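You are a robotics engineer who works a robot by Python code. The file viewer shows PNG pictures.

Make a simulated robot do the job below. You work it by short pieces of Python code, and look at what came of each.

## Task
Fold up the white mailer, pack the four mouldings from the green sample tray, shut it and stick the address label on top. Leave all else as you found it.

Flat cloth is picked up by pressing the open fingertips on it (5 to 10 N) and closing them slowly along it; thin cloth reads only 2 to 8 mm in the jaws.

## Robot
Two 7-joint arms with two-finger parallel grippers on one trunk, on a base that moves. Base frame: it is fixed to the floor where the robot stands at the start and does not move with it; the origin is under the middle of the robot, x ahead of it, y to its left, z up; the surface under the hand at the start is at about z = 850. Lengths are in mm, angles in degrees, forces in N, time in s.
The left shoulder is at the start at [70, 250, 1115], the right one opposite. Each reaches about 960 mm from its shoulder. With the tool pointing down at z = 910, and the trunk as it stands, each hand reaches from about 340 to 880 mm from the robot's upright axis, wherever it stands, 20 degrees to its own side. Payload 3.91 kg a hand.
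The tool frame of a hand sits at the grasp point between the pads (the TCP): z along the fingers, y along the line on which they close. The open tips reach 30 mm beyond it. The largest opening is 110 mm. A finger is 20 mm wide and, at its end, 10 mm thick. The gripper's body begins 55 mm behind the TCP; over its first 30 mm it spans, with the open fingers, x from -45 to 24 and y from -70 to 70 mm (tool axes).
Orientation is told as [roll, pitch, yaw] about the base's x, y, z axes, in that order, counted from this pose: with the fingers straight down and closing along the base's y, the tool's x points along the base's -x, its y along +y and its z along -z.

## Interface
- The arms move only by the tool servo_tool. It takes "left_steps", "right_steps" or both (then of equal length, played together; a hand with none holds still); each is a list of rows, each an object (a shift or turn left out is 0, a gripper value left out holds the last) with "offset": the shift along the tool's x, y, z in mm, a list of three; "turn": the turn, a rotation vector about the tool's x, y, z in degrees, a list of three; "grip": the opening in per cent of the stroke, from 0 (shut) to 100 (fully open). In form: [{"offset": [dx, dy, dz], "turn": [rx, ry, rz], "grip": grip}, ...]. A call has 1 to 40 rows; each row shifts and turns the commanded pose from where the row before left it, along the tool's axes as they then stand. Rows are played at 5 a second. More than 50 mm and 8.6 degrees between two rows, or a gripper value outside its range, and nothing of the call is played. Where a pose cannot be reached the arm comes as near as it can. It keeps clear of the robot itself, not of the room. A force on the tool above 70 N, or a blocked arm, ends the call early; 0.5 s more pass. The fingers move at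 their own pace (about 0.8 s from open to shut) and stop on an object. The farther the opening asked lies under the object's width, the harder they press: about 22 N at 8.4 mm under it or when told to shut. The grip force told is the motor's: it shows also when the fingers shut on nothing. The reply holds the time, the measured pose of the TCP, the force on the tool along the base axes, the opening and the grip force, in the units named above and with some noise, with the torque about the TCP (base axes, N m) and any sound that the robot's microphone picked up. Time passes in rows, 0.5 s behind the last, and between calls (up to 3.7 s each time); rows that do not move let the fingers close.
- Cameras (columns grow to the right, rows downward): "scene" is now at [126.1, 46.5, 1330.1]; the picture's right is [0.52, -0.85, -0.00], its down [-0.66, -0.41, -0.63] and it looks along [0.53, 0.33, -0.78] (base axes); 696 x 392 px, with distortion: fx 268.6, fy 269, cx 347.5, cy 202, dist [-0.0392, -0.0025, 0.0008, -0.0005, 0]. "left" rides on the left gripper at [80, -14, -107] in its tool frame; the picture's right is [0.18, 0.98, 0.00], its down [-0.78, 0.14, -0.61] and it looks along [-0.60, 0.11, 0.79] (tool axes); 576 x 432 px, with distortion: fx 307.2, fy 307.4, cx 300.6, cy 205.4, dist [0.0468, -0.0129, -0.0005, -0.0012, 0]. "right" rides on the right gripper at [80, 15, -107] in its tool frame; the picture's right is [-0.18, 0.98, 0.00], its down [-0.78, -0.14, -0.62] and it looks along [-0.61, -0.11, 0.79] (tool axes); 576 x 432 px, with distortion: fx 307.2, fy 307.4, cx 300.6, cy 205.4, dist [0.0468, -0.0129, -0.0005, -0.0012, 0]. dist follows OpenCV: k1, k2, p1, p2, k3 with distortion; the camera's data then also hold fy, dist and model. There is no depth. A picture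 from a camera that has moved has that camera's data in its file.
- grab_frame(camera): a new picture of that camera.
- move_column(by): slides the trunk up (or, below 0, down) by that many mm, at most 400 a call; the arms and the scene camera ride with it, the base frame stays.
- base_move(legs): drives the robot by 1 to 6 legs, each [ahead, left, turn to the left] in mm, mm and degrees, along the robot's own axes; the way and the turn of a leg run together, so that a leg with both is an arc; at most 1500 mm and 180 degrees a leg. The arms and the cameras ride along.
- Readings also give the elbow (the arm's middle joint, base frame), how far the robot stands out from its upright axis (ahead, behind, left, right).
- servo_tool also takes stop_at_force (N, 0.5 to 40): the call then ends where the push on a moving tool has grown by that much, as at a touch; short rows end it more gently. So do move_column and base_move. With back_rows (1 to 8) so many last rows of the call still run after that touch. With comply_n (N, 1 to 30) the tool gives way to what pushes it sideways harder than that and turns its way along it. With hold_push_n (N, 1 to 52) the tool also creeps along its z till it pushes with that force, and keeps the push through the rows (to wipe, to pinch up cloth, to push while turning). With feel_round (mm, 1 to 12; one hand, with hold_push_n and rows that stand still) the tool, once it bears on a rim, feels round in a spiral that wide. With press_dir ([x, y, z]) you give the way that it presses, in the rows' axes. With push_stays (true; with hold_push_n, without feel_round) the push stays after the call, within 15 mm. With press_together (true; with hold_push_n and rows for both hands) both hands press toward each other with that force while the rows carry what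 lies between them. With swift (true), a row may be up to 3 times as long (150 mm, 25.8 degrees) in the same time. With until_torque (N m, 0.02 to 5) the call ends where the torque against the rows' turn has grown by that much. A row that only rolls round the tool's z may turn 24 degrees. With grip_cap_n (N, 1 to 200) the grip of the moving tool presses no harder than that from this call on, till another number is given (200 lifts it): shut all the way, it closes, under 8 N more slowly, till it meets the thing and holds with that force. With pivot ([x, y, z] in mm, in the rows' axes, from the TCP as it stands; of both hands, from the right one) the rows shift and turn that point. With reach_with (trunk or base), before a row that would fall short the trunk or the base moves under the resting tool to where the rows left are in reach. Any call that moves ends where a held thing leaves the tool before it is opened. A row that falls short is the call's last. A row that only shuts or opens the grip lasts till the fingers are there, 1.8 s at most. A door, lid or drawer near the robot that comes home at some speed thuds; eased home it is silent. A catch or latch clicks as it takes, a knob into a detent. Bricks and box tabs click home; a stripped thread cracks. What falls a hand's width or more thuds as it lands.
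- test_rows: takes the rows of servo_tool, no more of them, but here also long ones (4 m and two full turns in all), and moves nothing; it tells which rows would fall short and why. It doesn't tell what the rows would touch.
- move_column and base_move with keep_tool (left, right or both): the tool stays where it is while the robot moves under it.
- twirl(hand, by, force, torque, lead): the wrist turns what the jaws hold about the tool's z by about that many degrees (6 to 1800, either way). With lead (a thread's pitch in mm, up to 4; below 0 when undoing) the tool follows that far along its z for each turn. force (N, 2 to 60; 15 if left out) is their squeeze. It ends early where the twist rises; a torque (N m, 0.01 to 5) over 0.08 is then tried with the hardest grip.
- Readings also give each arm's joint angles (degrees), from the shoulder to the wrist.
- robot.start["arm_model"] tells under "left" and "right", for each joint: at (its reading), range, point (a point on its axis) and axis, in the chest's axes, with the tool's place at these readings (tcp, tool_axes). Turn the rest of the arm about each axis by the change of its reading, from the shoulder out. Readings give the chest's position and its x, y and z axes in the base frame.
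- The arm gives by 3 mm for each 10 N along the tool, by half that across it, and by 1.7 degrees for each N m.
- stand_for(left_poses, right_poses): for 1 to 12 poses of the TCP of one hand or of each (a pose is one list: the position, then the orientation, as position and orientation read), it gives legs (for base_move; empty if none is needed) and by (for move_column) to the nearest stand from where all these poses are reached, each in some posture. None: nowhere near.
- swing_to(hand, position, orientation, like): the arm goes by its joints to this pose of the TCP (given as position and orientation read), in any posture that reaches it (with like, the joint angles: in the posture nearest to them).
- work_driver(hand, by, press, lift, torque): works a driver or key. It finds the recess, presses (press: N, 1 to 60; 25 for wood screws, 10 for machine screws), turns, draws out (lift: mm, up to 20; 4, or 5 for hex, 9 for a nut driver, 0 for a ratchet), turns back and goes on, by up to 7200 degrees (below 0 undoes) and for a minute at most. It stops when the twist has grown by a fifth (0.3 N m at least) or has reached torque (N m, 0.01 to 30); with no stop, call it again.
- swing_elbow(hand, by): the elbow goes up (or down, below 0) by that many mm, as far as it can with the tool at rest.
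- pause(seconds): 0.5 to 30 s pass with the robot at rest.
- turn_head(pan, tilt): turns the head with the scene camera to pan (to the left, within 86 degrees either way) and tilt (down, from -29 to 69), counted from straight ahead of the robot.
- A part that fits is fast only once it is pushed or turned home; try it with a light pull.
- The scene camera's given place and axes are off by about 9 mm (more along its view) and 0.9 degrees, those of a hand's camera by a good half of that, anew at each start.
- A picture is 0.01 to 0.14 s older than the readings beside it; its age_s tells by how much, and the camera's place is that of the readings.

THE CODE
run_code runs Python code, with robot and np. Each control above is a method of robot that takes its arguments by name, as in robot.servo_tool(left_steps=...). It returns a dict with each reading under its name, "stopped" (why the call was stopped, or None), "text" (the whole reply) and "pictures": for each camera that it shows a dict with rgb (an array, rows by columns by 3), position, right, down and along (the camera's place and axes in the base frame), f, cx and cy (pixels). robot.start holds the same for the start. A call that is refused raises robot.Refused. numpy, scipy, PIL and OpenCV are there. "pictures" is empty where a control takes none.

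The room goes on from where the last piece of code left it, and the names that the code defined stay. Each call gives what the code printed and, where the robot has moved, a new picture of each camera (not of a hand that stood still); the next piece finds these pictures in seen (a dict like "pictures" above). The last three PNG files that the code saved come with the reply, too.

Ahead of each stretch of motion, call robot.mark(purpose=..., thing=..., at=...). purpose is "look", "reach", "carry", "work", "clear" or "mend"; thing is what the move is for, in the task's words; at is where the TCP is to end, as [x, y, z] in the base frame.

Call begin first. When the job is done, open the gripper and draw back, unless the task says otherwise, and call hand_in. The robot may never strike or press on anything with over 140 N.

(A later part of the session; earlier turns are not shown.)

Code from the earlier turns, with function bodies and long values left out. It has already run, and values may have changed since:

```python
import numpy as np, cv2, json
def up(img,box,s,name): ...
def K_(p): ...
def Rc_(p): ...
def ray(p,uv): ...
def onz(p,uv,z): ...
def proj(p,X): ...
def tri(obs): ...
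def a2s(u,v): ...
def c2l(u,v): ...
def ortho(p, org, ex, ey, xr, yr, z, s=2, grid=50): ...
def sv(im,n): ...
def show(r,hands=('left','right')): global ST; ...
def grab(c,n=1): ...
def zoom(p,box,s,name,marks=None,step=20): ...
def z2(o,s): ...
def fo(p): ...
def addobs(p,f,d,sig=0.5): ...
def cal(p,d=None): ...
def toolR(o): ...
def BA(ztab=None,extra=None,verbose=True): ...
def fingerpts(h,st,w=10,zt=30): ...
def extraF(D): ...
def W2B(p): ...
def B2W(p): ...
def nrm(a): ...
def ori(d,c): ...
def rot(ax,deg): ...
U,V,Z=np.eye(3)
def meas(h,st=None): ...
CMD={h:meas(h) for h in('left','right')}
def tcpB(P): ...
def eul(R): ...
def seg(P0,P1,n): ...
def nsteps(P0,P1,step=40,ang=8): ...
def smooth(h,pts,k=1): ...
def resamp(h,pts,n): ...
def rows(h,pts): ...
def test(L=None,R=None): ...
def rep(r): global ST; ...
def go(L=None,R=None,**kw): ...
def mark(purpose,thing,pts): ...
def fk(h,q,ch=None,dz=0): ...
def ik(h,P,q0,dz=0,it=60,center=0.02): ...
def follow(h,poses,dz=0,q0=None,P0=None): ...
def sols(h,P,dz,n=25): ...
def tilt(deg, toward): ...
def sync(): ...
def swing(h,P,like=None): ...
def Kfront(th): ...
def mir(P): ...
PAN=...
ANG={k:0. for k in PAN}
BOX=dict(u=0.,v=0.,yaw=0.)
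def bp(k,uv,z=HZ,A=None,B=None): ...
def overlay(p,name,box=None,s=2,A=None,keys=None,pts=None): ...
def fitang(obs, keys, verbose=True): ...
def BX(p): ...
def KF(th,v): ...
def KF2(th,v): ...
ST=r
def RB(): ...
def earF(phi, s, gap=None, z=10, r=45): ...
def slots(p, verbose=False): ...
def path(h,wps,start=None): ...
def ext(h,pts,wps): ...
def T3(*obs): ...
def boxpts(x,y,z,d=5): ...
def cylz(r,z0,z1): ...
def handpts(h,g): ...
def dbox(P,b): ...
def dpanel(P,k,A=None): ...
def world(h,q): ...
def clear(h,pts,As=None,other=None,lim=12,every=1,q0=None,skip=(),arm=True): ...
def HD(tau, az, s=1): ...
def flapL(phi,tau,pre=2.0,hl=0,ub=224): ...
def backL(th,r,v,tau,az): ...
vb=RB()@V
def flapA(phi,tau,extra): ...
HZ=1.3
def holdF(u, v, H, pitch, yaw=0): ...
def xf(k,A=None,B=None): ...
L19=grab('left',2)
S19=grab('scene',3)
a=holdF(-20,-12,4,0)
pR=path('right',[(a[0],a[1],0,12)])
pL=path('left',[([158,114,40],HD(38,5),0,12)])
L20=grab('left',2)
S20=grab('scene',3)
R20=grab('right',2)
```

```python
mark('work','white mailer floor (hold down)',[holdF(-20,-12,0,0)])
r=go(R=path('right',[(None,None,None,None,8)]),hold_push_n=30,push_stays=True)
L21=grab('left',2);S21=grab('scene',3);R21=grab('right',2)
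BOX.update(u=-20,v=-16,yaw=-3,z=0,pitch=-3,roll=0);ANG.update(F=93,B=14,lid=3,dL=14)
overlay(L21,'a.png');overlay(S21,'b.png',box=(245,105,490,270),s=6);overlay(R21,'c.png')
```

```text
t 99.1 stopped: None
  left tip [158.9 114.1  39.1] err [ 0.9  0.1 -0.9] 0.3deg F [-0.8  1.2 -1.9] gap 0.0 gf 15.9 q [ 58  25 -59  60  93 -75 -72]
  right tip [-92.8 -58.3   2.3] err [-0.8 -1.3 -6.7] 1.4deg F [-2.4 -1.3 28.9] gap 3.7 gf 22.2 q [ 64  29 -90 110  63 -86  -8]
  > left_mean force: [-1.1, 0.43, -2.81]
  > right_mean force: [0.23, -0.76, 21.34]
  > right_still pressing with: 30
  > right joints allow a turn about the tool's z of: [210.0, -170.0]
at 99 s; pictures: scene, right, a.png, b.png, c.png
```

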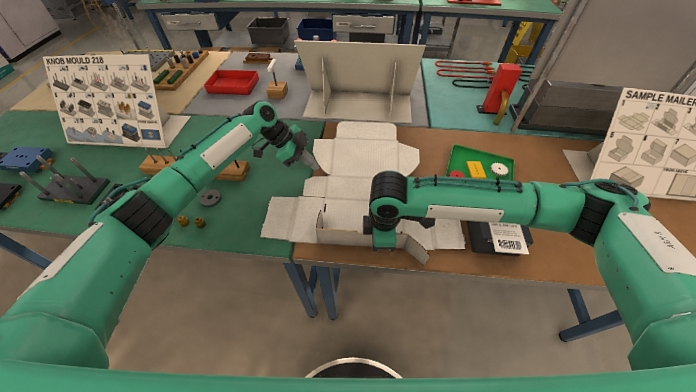

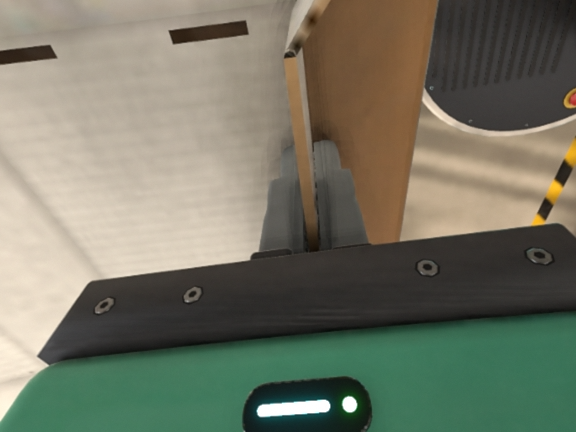

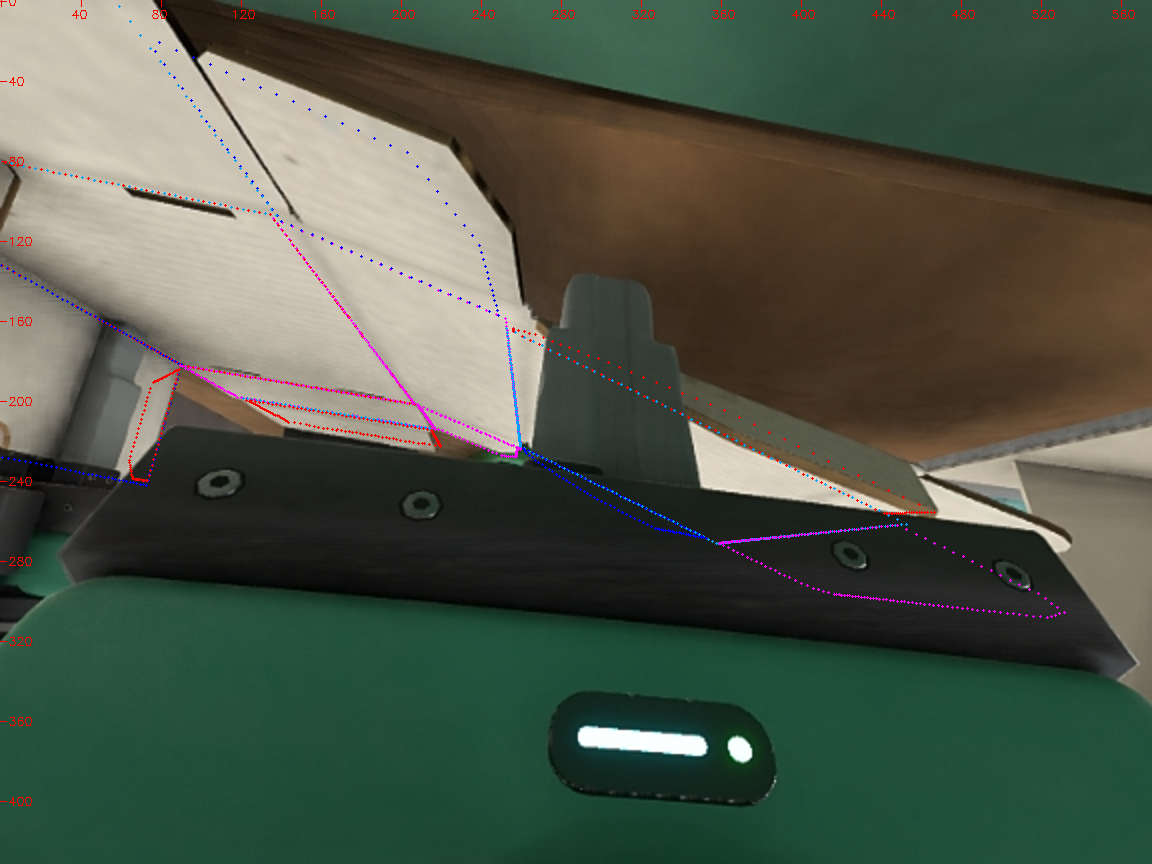

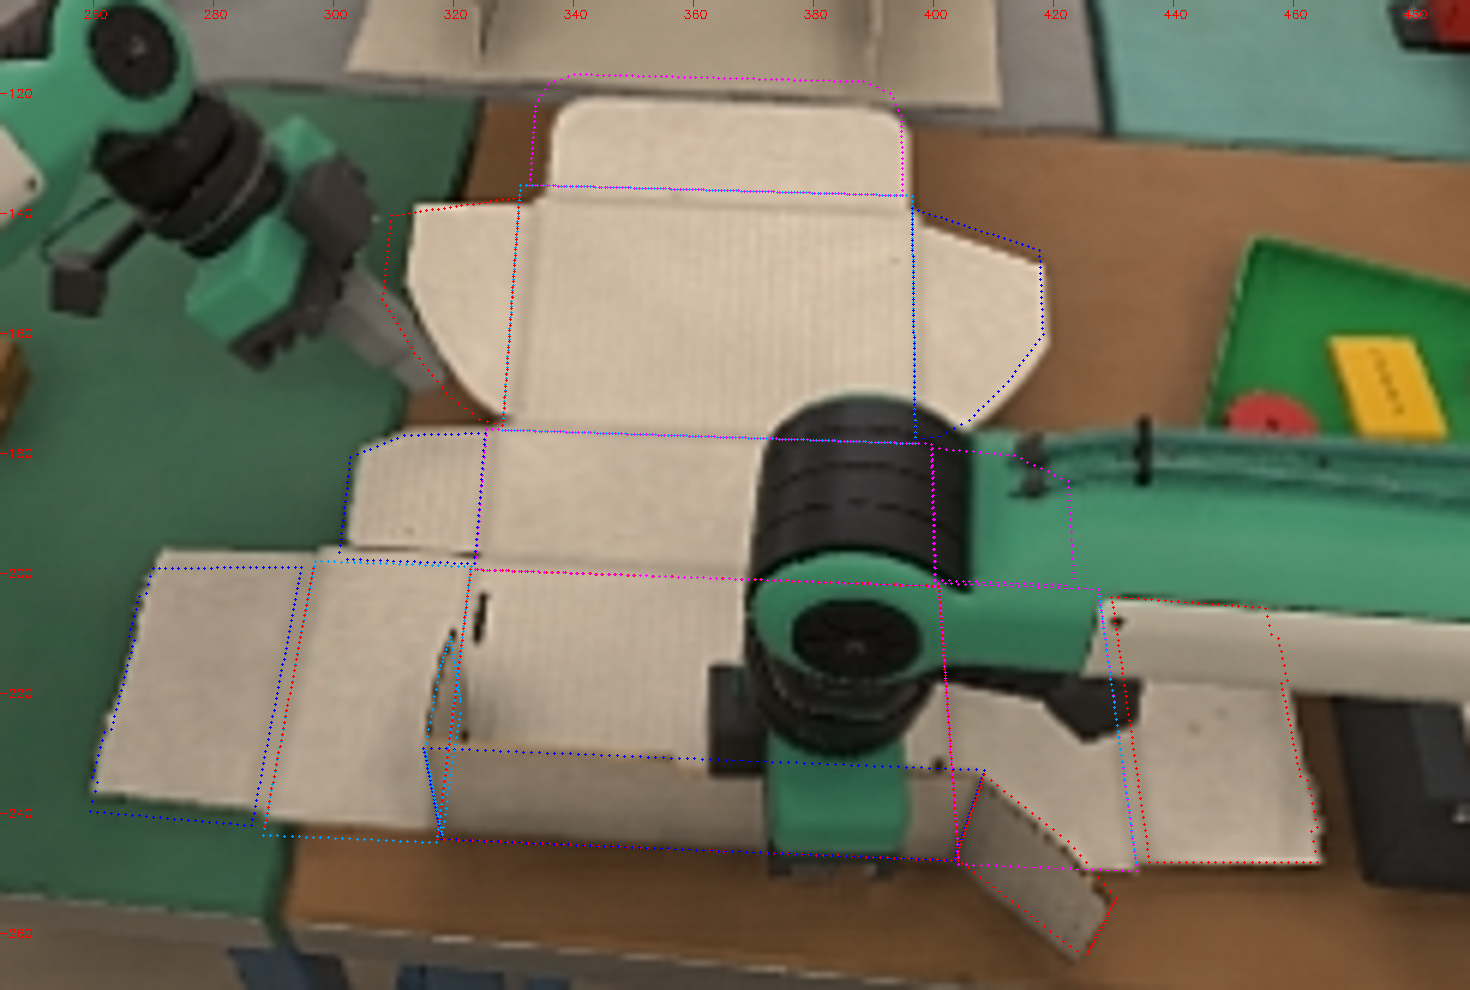

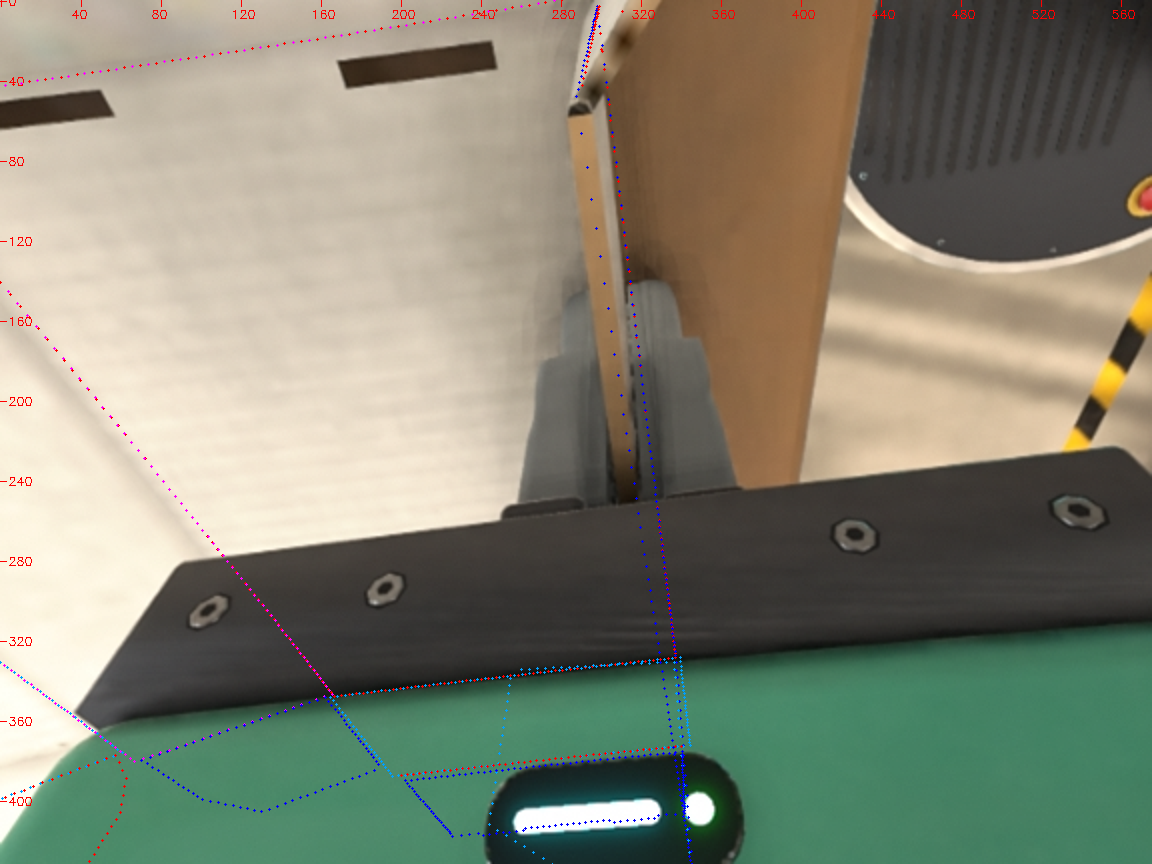

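```python
g=z2((0,0),2);f=z2((245,105),6)
obs=[(L21,'eBL',(129,178),g(449,147),2.6),(L21,'B',(74.5,111.5),g(298,217),2.6),(L21,'base',(52.5,107.2),g(234,214),2.6),(L21,'base',(23,107.2),g(127,191),2.6),(L21,'lid',(149,103),g(537,322),1.3),(L21,'dL',(257,168.5),g(937,513),1.3),(L21,'lid',(279,103),g(915,465),0),
(S21,'IL',(65.7,268.6),f(163,549),2.6),(S21,'IL',(-65.7,268.6),f(92,793),2.6),(S21,'eBL',(129,178),f(352,452),2.6),(S21,'dL',(257,168.5),f(416,204),2.6),(S21,'dR',(257,-168.5),f(1043,262),2.6),(S21,'dR',(209,-168.5),f(1049,342),2.6),(S21,'IR',(-65.7,-268.6),f(1322,864),2.6),
(R21,'base',(-52.5,-107.2),g(493,55),2.6),(R21,'base',(-23,-107.2),g(342,74),2.6),(R21,'base',(23,-107.2),g(107,103),2.6)]
fitang(obs,['u','v','yaw','z','pitch','roll','B','lid','dL'])
P=(*meas('left'),0);X=world('left',P)['fing'];d=dpanel(X,'dL');i=d.argmin();R_,t_=xf('dL')
print('contact',X[i],d[i],'flat coords',(X[i]-t_)@R_,'tool',(X[i]-P[0])@P[1])
print(ST['left_wrist_torque'],ST['right_wrist_torque'])
```

```text
{'u': -16.3, 'v': -16.3, 'yaw': -3.9, 'z': -0.7, 'pitch': -2.6, 'roll': -0.5, 'B': 11.9, 'lid': 0.5, 'dL': 27.7} [-0.7 -0.6  2.3  2.2 -0.2 -0.6  0.8  0.6 -0.9 -1.2  2.1  1.2 -4.6 -1.1 -0.5  1.5  0.2  0.7  0.9  0.  -0.8  0.3 -0.3 -0.2 -0.6 -0.3 -0.8 -0.6 -0.4
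 -0.3 -0.4  0.4  0.7  0.6]
contact [161.6 109.6  50. ] 0.12896907040766692 flat coords [177.1 141.8   1.2] tool [-10.    3.2  -6. ]
[0.04, 0.05, 0.01] [0.14, -0.41, -0.48]
at 99 s; pictures: none, as the robot has not moved
```

```python
def onflap(th,phi,tau,az,r=30,ub=178):
    A=dict(ANG,B=th,lid=0,dL=phi);R=HD(tau,az)
    C=bp('dL',(ub,103+r),0,A);n=-xf('dL',A)[0][:,2]
    return (C+10*R[:,0]*np.sign(R[:,0]@n)+R[:,1]*6*np.clip((R[:,1]@n)*3,-1,1),R,0)
spec=[(13,36,39,5,35),(15,45,40,5,32),(19,50,40,5,30),(26,50,40,8,29),(34,50,40,11,28),(42,50,40,14,28),(50,50,40,17,28),(58,50,40,20,28),(66,50,40,23,28),(74,50,40,25,28),(82,50,40,25,28),(90,50,40,25,28),(97,50,40,25,28)]
pL=[onflap(*s) for s in spec]
print(CMD['left'][0]);clear('left',pL,As=[dict(B=s[0],dL=s[1],lid=0) for s in spec]);test(L=pL)
```

```text
[158. 114.  40.]
0 [165. 111.  47.] q[ 60  22 -58  54  95 -79 -79] m36 e0 fing-dL 0
1 [162. 106.  53.] q[ 60  23 -58  55  96 -79 -78] m36 e0 fing-dL 0
2 [158. 103.  59.] q[ 60  23 -58  57  96 -79 -77] m36 e0 fing-dL 0
3 [152. 103.  69.] q[ 61  23 -58  57  97 -81 -78] m34 e0 fing-dL 0
4 [142. 102.  80.] q[ 61  24 -58  59  97 -83 -79] m32 e0 fing-dL 0
5 [131. 103.  89.] q[ 62  25 -58  61  98 -85 -80] m30 e0 fing-dL 0
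6 [119. 103.  97.] q[ 62  25 -59  63  99 -87 -81] m28 e0 fing-dL 0
7 [105. 104. 103.] q[ 62  26 -59  66 100 -88 -81] m27 e0 fing-dL 0
8 [ 90. 105. 106.] q[ 62  27 -59  68 100 -90 -82] m25 e0 fing-dL 0
9 [ 75. 106. 108.] q[ 61  28 -60  71 101 -90 -82] m25 e0 fing-dL 0
10 [ 61. 107. 108.] q[ 60  30 -60  75 101 -89 -80] m26 e0 fing-dL 0
11 [ 46. 108. 105.] q[ 59  32 -60  79 101 -88 -79] m27 e0 fing-dL 0
12 [ 33. 109. 101.] q[ 58  33 -60  81 101 -87 -78] m28 e0 fing-dL 0
13 every row is in reach
at 99 s; pictures: scene
```

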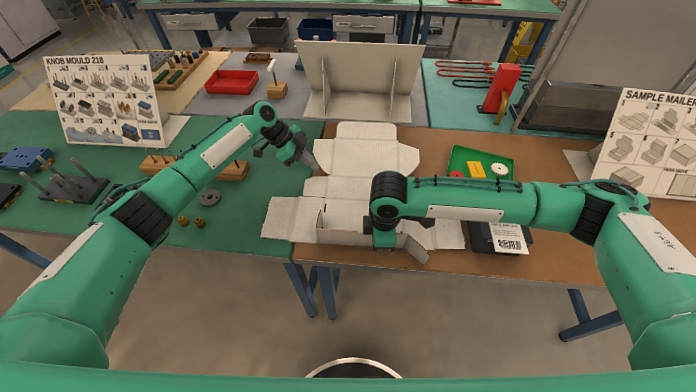

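```python
full=[(q[0]+[0,-3,0],q[1],0) for q in pL]
pL=[(np.array([158,107,42.]),HD(39,5),0),(np.array([158,101,47.]),HD(40,5),0)]+full[2:8]
mark('work','white mailer back wall',pL)
r=go(L=pL)
L22=grab('left',2);S22=grab('scene',3)
ANG.update(B=58,dL=50)
overlay(L22,'a.png');overlay(S22,'b.png',box=(245,85,490,270),s=6)
```

```text
t 101.9 stopped: None
  left tip [105.7 101.  102.9] err [ 0.6 -0.1  0.4] 0.2deg F [-0.5 -0.2 -0.5] gap 0.0 gf 16.6 q [ 62  26 -59  67  99 -88 -80]
  right tip [-92.7 -58.3   2.1] err [ 0.1 -0.  -0.2] 0.6deg F [ 2.8  1.4 27.3] gap 3.6 gf 22.0 q [ 64  29 -90 110  64 -86  -8]
  > right_still pressing with: 30
  > left joints allow a turn about the tool's z of: [90.0, -260.0]
at 102 s; pictures: scene, left, a.png, b.png
```

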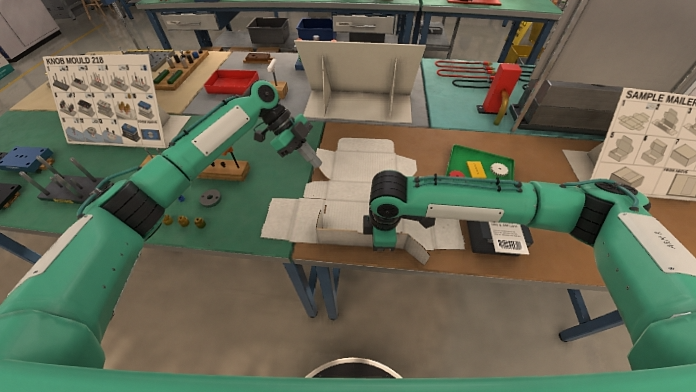

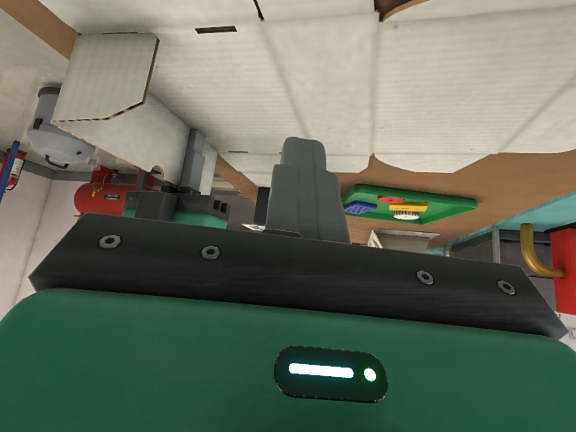

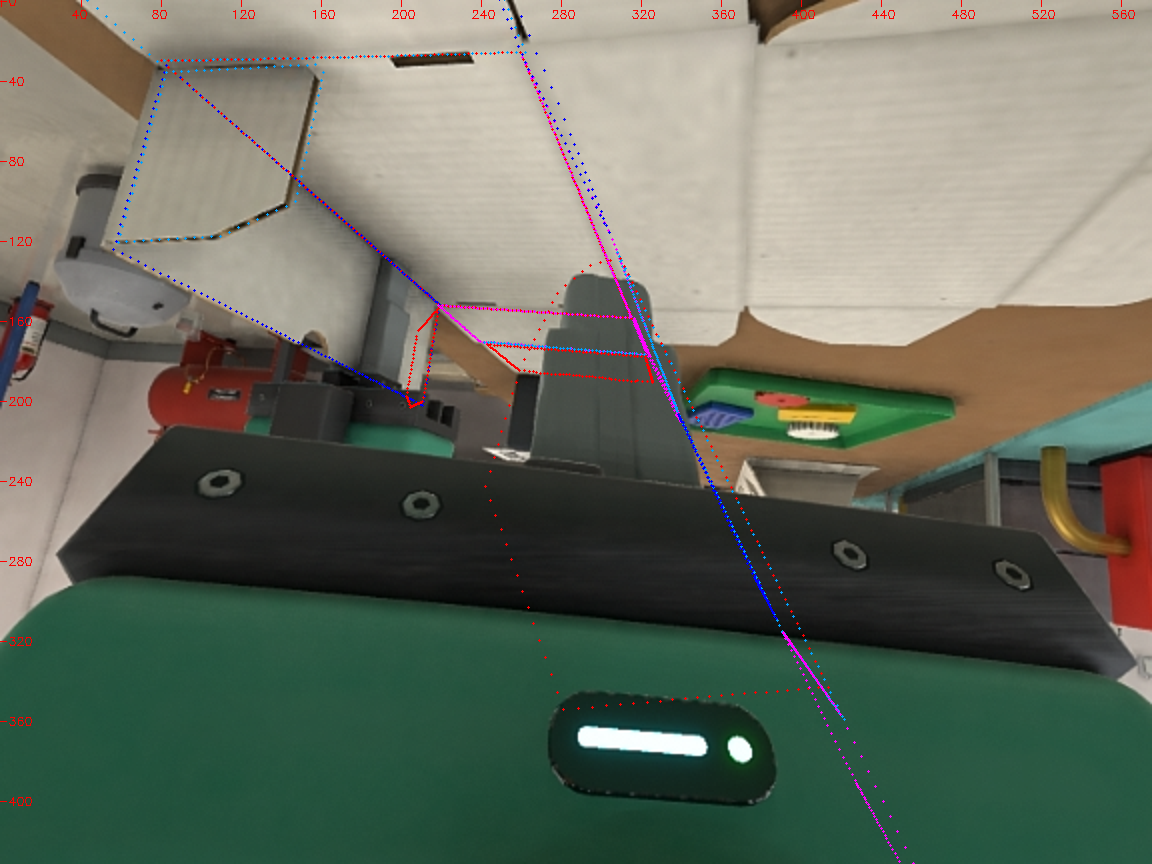

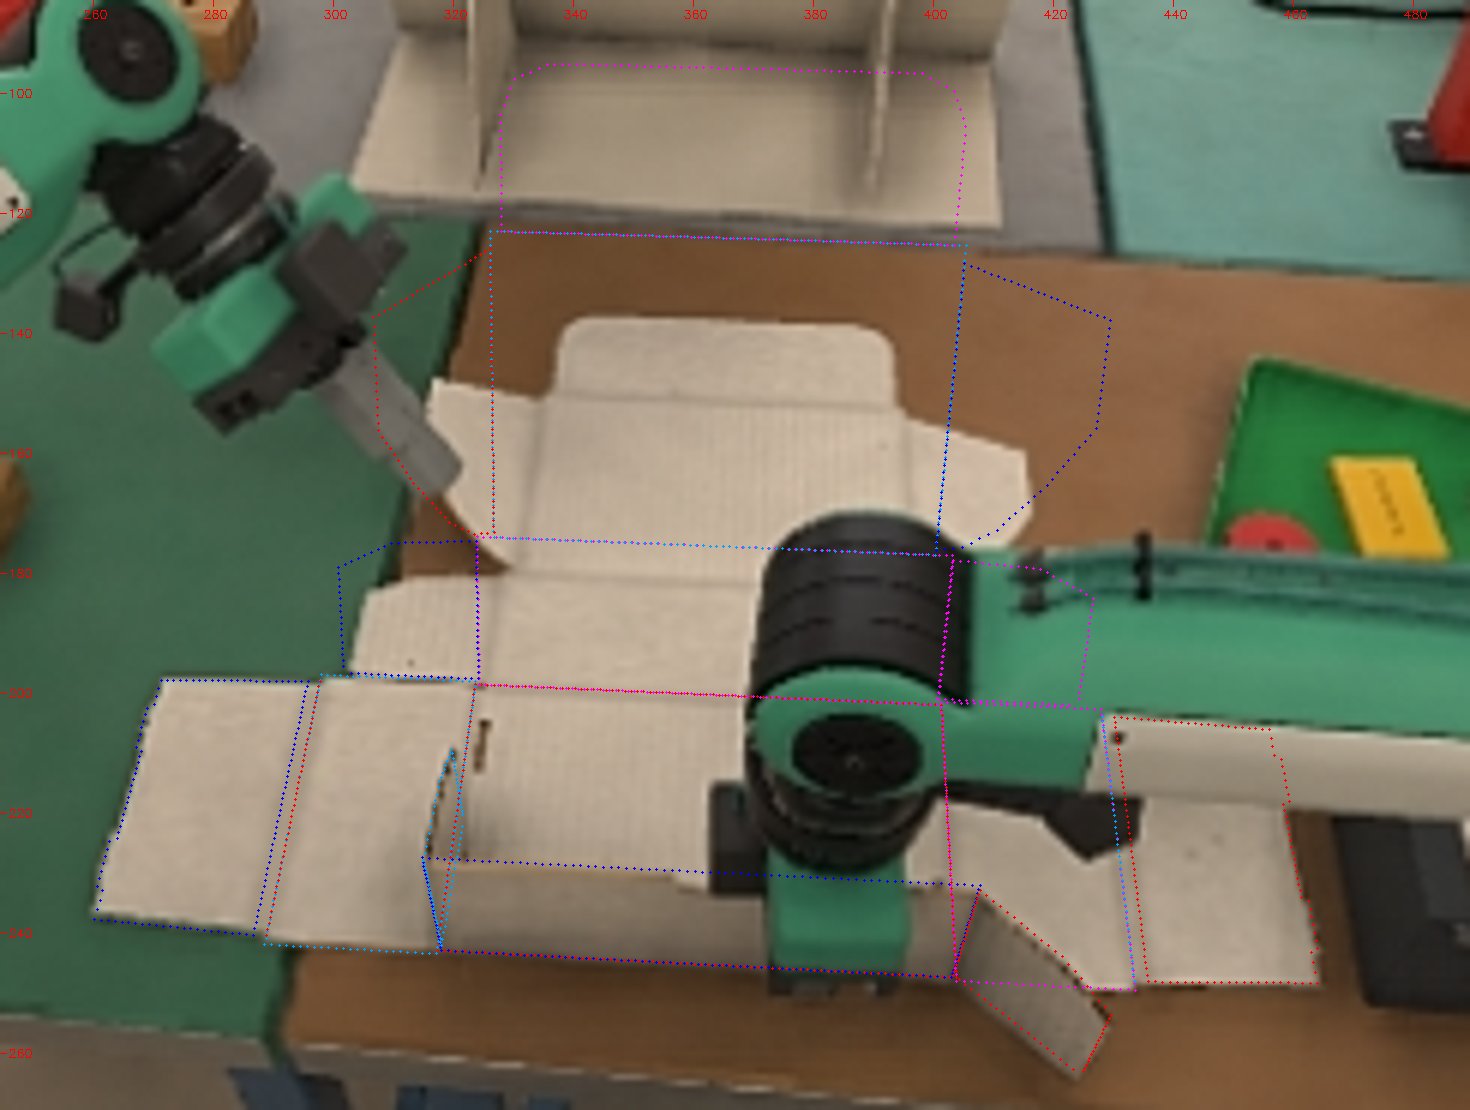

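```python
g=z2((0,0),2);f=z2((245,85),6);R22=grab('right',2)
BOX.update(z=0,pitch=0,roll=0);ANG.update(B=0,lid=0,dL=30,F=90)
obs=[(L22,'base',(52.5,107.2),g(472,57),2.6),(L22,'base',(23,107.2),g(392,62),2.6),(L22,'lid',(149,103),g(764,43),2.6),(L22,'B',(74.5,111.5),g(526,41),2.6),
(S22,'IL',(65.7,268.6),f(163,683),2.6),(S22,'IL',(-65.7,268.6),f(95,920),2.6),(S22,'eBL',(129,178),f(367,592),2.6),(S22,'dL',(257,168.5),f(433,378),2.6),(S22,'dR',(257,-168.5),f(1024,452),2.6),(S22,'IR',(-65.7,-268.6),f(1320,984),2.6)]+[x[:4]+(2.6,) for x in slots(R22)]
fitang(obs,['u','v','yaw','dL'])
def pinchD(th,lam,phi,along=17,off=0,gap=0,ub=197):
    A=dict(ANG,B=th,lid=lam-th,dL=phi);R,t=xf('dL',A)
    return (bp('dL',(ub,103+along),HZ+off,A),ori(-R[:,1],R[:,0]),gap/1.1)
spec=[(0,0,45),(8,8,45),(16,16,45),(24,24,45),(32,32,45),(40,40,45),(48,48,45),(56,56,43),(63,63,39),(70,70,34),(77,77,29),(84,84,24),(91,91,19),(99,94,15),(108,96,12),(118,97,10),(128,98,10),(138,99,10)]
pA=path('left',[(pinchD(0,0,45,85,-10,26)[0]+[0,-15,10],ori(tilt(36,-vb),U),24),(*pinchD(0,0,45,72,-15,26),20)])
pB=[pinchD(0,0,45,*a) for a in[(58,-12,25),(45,-9,24),(34,-4,21),(26,-1,17),(20,0,9),(17,0,0)]]
pC=[pinchD(*s) for s in spec[1:]]
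q=clear('left',pA+pB,every=2)
clear('left',pC,As=[dict(B=s[0],lid=s[1]-s[0],dL=s[2]) for s in spec[1:]],q0=q,skip=('dL',))
test(L=pA+pB+pC);
```

```text
{'u': -17.6, 'v': -15.6, 'yaw': -3.9, 'dL': 34.0} [-0.7  1.   0.4  1.2 -1.7  1.5  0.7  1.5 -0.6  0.3 -0.9 -0.4 -0.9  0.7 -0.4 -0.3 -0.6 -0.4 -0.7  0.1 -0.9  2. ]
0 [114. 104.  99.] q[ 62  26 -59  64  98 -88 -89] m27 e0 
2 [131. 109.  91.] q[  63   25  -59   62   96  -86 -104] m29 e0 
4 [148. 113.  83.] q[  63   24  -59   60   94  -84 -120] m31 e0 
6 [165. 118.  76.] q[  63   24  -59   57   93  -82 -136] m33 e0 
8 [182. 123.  68.] q[  63   23  -59   54   92  -79 -152] m20 e0 
10 [190. 131.  53.] q[  61   22  -56   50   95  -77 -167] m5 e0 
12 [189. 123.  34.] q[  59   20  -53   45   97  -77 -172] m0 e5 
14 [188. 101.  23.] q[  58   18  -52   44   95  -76 -172] m0 e4 fing-dL 2
16 [187.  88.  15.] q[  58   16  -52   44   95  -75 -172] m0 e4 fing-dL 0
17 [187.  86.  13.] q[  57   16  -52   43   94  -75 -172] m0 e4 fing-dL 0
0 [184.  86.  31.] q[  54   21  -51   55   92  -70 -172] m0 e0 
1 [179.  86.  47.] q[  52   24  -50   64   90  -64 -172] m0 e0 
2 [171.  87.  63.] q[  49   28  -50   73   87  -58 -172] m0 e1 
3 [161.  88.  78.] q[  47   31  -50   80   84  -52 -172] m0 e3 
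4 [150.  88.  91.] q[  44   34  -50   87   81  -45 -172] m0 e7 
5 [136.  89. 103.] q[  43   38  -52   92   79  -36 -172] m0 e10 
6 [122.  91. 112.] q[  43   42  -57   96   82  -26 -172] m0 e33 
7 [109.  92. 118.] q[  38   42  -53   97   94  -24 -172] m0 e98 
8 [ 96.  94. 122.] q[  28   37  -39   96  100  -31 -172] m0 e164 
9 [ 82.  96. 125.] q[  20   29  -25   95  102  -41 -172] m0 e217 
10 [ 68.  97. 127.] q[  16   22  -15   93  103  -53 -172] m0 e260 
11 [ 54.  99. 127.] q[  15   15   -8   91  103  -64 -172] m0 e296 
12 [ 42. 100. 125.] q[  16   10   -2   88  101  -75 -172] m0 e310 
13 [ 30. 101. 122.] q[  16    7    2   87   99  -82 -172] m0 e317 
14 [ 18. 102. 117.] q[  16    5    4   88   96  -88 -172] m0 e319 
15 [  6. 103. 110.] q[  14    4    7   89   94  -90 -172] m0 e321 
16 [ -5. 104. 101.] q[  13    2    8   91   92  -91 -172] m0 e325 
35 every row is in reach
at 102 s; pictures: scene
```

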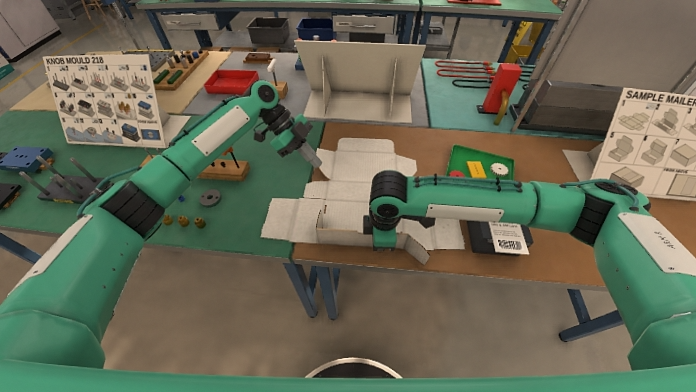

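```python
def pinchD(th,lam,phi,along=17,off=0,gap=0,ub=228):
    A=dict(ANG,B=th,lid=lam-th,dL=phi);R,t=xf('dL',A)
    return (bp('dL',(ub,103+along),HZ+off,A),ori(-R[:,1],-R[:,0]),gap/1.1)
spec=[(0,0,45),(7,7,45),(14,14,45),(21,21,45),(28,28,45),(35,35,45),(42,42,45),(49,49,45),(56,56,45),(63,63,43),(70,70,40),(77,77,36),(84,84,31),(91,91,26),(98,96,21),(106,100,17),(114,102,14),(122,103,12),(130,103,10),(138,103,10)]
pA=path('left',[(pinchD(0,0,45,92,-10,26)[0]+[0,-15,10],ori(tilt(36,-vb),-U),24),(*pinchD(0,0,45,78,-13,26),20)])
pB=[pinchD(0,0,45,*a) for a in[(62,-10,25),(48,-7,23),(35,-3,20),(26,-1,16),(20,0,9),(17,0,0)]]
pC=[pinchD(*s) for s in spec[1:]]
q=clear('left',pA+pB,every=2)
clear('left',pC,As=[dict(B=s[0],lid=s[1]-s[0],dL=s[2]) for s in spec[1:]],q0=q,skip=('dL',))
test(L=pA+pB+pC);
clear('right',[(*meas('right'),3)]*3,As=[dict(B=138,lid=l-138) for l in(100,105,110)],arm=False,lim=20);
```

```text
0 [113. 103. 100.] q[ 62  26 -59  64 100 -87 -75] m28 e0 
2 [130. 107.  95.] q[ 62  25 -59  61 100 -86 -62] m29 e0 
4 [147. 111.  91.] q[ 63  24 -59  58 100 -84 -48] m31 e0 
6 [163. 115.  86.] q[ 64  24 -60  55 100 -82 -35] m33 e0 
8 [180. 119.  81.] q[ 64  23 -60  51  99 -80 -21] m35 e0 
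10 [197. 123.  76.] q[ 66  21 -61  48  99 -79  -7] m36 e0 
12 [213. 127.  72.] q[ 67  19 -62  43  98 -78   6] m37 e0 
14 [221. 132.  58.] q[ 67  17 -60  36 100 -78   6] m34 e0 
16 [220. 123.  38.] q[ 65  14 -58  30 102 -78  -1] m28 e0 
18 [219.  99.  24.] q[ 65  12 -58  28 102 -76  -1] m26 e0 fing-dL 1
20 [218.  86.  15.] q[ 64  10 -58  26 101 -76  -2] m24 e0 fing-dL 0
21 [218.  84.  13.] q[ 64  10 -58  26 101 -76  -2] m24 e0 fing-dL 0
0 [215.  84.  32.] q[ 61  17 -58  42  99 -69   2] m40 e0 
1 [210.  84.  51.] q[ 59  21 -57  53  97 -64   4] m44 e0 
2 [203.  85.  69.] q[ 57  25 -57  63  95 -58   5] m48 e0 
3 [194.  85.  85.] q[ 54  29 -56  71  92 -53   5] m52 e0 
4 [183.  86. 101.] q[ 52  32 -56  78  89 -47   5] m55 e0 
5 [170.  87. 115.] q[ 50  35 -55  85  85 -42   5] m58 e0 
6 [155.  88. 127.] q[ 47  38 -55  91  81 -36   5] m53 e0 
7 [139.  89. 138.] q[ 44  40 -54  96  76 -31   5] m48 e0 
8 [122.  91. 146.] q[ 41  42 -53  99  79 -25  -3] m45 e0 
9 [105.  92. 152.] q[ 39  44 -53 101  90 -19 -19] m43 e0 
10 [ 87.  94. 156.] q[ 32  43 -46 102 106 -21 -44] m42 e0 
11 [ 69.  96. 158.] q[ 25  39 -36 101 115 -30 -63] m43 e0 
12 [ 52.  98. 158.] q[ 21  36 -30  99 120 -38 -77] m44 e0 
13 [ 37. 100. 156.] q[ 19  34 -27  98 123 -46 -85] m41 e0 
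14 [ 22. 101. 153.] q[ 18  33 -25  97 124 -52 -90] m40 e0 
15 [ 10. 102. 149.] q[ 18  33 -24  96 124 -55 -93] m40 e0 
16 [  0. 103. 143.] q[ 17  32 -24  96 124 -58 -95] m40 e0 
17 [ -7. 104. 137.] q[ 17  32 -24  96 124 -60 -95] m40 e0 
18 [-15. 104. 130.] q[ 15  32 -23  96 124 -61 -96] m40 e0 
Traceback (most recent call last):
  File "code53", line 11, in <module>
    test(L=pA+pB+pC);
    ~~~~^^^^^^^^^^^^
  File "code10", line 59, in test
    t=robot.test_rows(**kw);print(len(L or R),t['text']);return t
Refused: the rows must be a list of 1 to 40 entries
at 102 s; pictures: none, as the robot has not moved
```

```python
spec=[(0,0,45),(7,7,45),(14,14,44),(21,21,42),(28,28,39),(35,35,35),(42,42,31),(49,49,27),(56,56,23),(63,63,19),(70,70,15),(77,77,11),(84,84,7),(91,91,4),(98,96,1),(106,100,0),(114,102,0),(122,103,0),(130,103,0),(138,103,0)]
pC=[pinchD(*s) for s in spec[1:]]
q=[64,10,-58,26,101,-76,-2]
for P in pC[::2]:
    q=clear('left',[P,P],As=[dict(B=138,lid=-35)]*2,q0=q,skip=tuple(PAN),every=5);print('   elbow',fk('left',q)[2][3].round())
clear('right',[(*meas('right'),3)]*3,As=[dict(B=138,lid=l-138) for l in(100,105,110)],arm=False,lim=20)
test(L=pA+pB)
mark('mend','white mailer dust flap',pB)
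r=go(L=pA)
L23=grab('left',2);overlay(L23,'a.png')
```

```text
0 [215.  84.  32.] q[ 61  17 -58  42  99 -69   2] m40 e0 
1 [215.  84.  32.] q[ 61  17 -57  42  99 -69   2] m40 e0 
   elbow [-144.  349.  239.]
0 [203.  85.  68.] q[ 56  25 -55  61  98 -59   1] m48 e0 
1 [203.  85.  68.] q[ 56  25 -55  61  98 -59   1] m48 e0 
   elbow [-176.  404.  218.]
0 [184.  88.  99.] q[ 49  29 -49  71 101 -53 -11] m52 e0 
1 [184.  88.  99.] q[ 49  29 -48  71 101 -53 -11] m52 e0 
   elbow [-210.  432.  193.]
0 [158.  91. 124.] q[ 42  30 -41  77 109 -52 -30] m53 e0 
1 [158.  91. 124.] q[ 42  30 -41  77 109 -52 -29] m53 e0 
   elbow [-242.  441.  165.]
0 [128.  94. 143.] q[ 36  29 -33  79 116 -56 -49] m48 e0 
1 [128.  94. 143.] q[ 36  29 -33  79 115 -56 -49] m49 e0 
   elbow [-266.  437.  140.]
0 [ 94.  97. 155.] q[ 32  28 -28  80 120 -64 -66] m44 e0 body-key 22
1 [ 94.  97. 155.] q[ 32  27 -28  80 120 -64 -66] m44 e0 body-key 22
   elbow [-283.  429.  122.]
0 [ 58.  99. 158.] q[ 29  27 -25  82 122 -72 -81] m42 e0 
1 [ 58.  99. 158.] q[ 29  27 -24  82 121 -72 -81] m43 e0 
   elbow [-295.  424.  111.]
0 [ 27. 102. 154.] q[ 27  27 -23  85 121 -76 -89] m39 e0 
1 [ 27. 102. 154.] q[ 27  27 -23  85 121 -76 -89] m39 e0 
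   elbow [-310.  425.  103.]
0 [  4. 103. 144.] q[ 23  27 -21  88 120 -75 -92] m40 e0 
1 [  4. 103. 144.] q[ 23  27 -21  88 120 -76 -92] m39 e0 
   elbow [-333.  429.   93.]
0 [-12. 104. 131.] q[ 20  27 -20  90 120 -75 -93] m40 e0 
1 [-12. 104. 131.] q[ 20  27 -20  90 119 -76 -93] m39 e0 
   elbow [-350.  430.   86.]
0 [-93. -58.   2.]  fing-F 0, body-F 10, body-lid 3, body-tuck 6
1 [-93. -58.   2.]  fing-F 0, body-F 10, body-lid 0, body-tuck 0
2 [-93. -58.   2.]  fing-F 0, body-F 10, body-lid 0, body-tuck 0
22 every row is in reach
t 105.7 stopped: None
  left tip [222.9 135.   48.5] err [ 1.6 -1.   1.3] 0.6deg F [ 0.2  0.4 -0.8] gap 27.0 gf 0.0 q [ 65  16 -58  32 103 -79   0]
  right tip [-92.8 -58.2   2. ] err [ 0.   0.  -0.3] 0.6deg F [ 2.8 -1.4 31.1] gap 3.6 gf 22.3 q [ 64  29 -90 110  64 -86  -8]
  > right_still pressing with: 30
  > left joints allow a turn about the tool's z of: [170.0, -170.0]
at 106 s; pictures: scene, left, a.png
```

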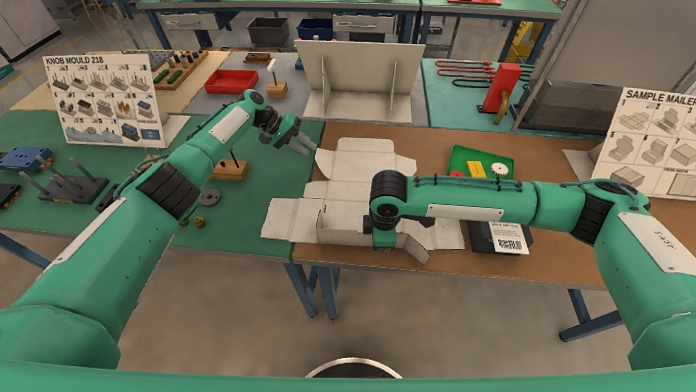

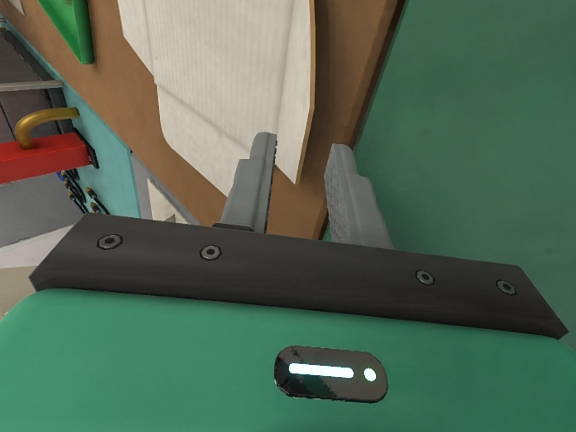

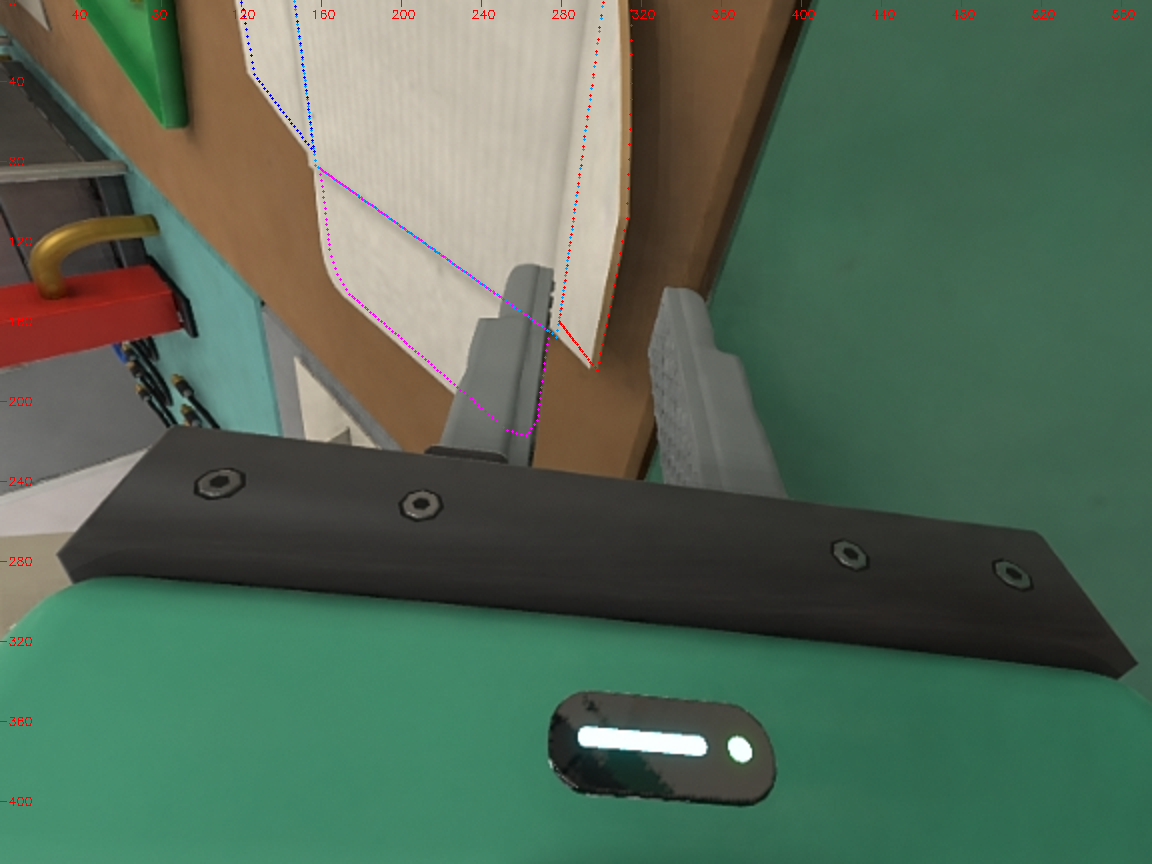

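```python
mark('reach','white mailer dust flap',pB)
r=go(L=pB+[pB[-1]]*2)
mark('work','white mailer back wall',pC[:7])
r=go(L=pC[:7]);print(B2W(r['left_elbow']),r['left_wrist_torque'])
ANG.update(B=49,lid=0,dL=27)
L24=grab('left',2);S24=grab('scene',3)
overlay(L24,'a.png');overlay(S24,'b.png',box=(245,85,490,270),s=6)
```

```text
t 107.4 stopped: None
  left tip [218.4  85.8  18.9] err [0.8 2.1 5.6] 0.5deg F [-2.2  6.3 10.1] gap 2.4 gf 22.2 q [ 64  11 -57  28 101 -76  -1]
  right tip [-92.7 -58.2   2. ] err [ 0.1  0.  -0.3] 0.3deg F [ 1.6 -3.3 29.6] gap 3.7 gf 21.7 q [ 64  29 -90 109  63 -86  -8]
  > left_mean force: [-4.75, 3.93, 9.36]
  > right_mean force: [4.4, -0.06, 29.04]
  > right_still pressing with: 30
  > left joints allow a turn about the tool's z of: [170.0, -170.0]
t 109.3 stopped: None
  left tip [160.8  94.4 124.9] err [2.4 3.5 0.4] 1.1deg F [4.9 6.5 0.6] gap 2.4 gf 22.5 q [ 42  31 -42  78 109 -49 -29]
  right tip [-92.9 -58.4   1.9] err [-0.1 -0.1 -0.4] 0.4deg F [ 1.  -2.5 28.6] gap 3.7 gf 21.8 q [ 64  29 -90 110  64 -85  -8]
  > right_still pressing with: 30
  > left joints allow a turn about the tool's z of: [140.0, -230.0]
[-242.6  449.8  168.6] [0.16, -0.2, 0.37]
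at 109 s; pictures: scene, left, a.png, b.png
```

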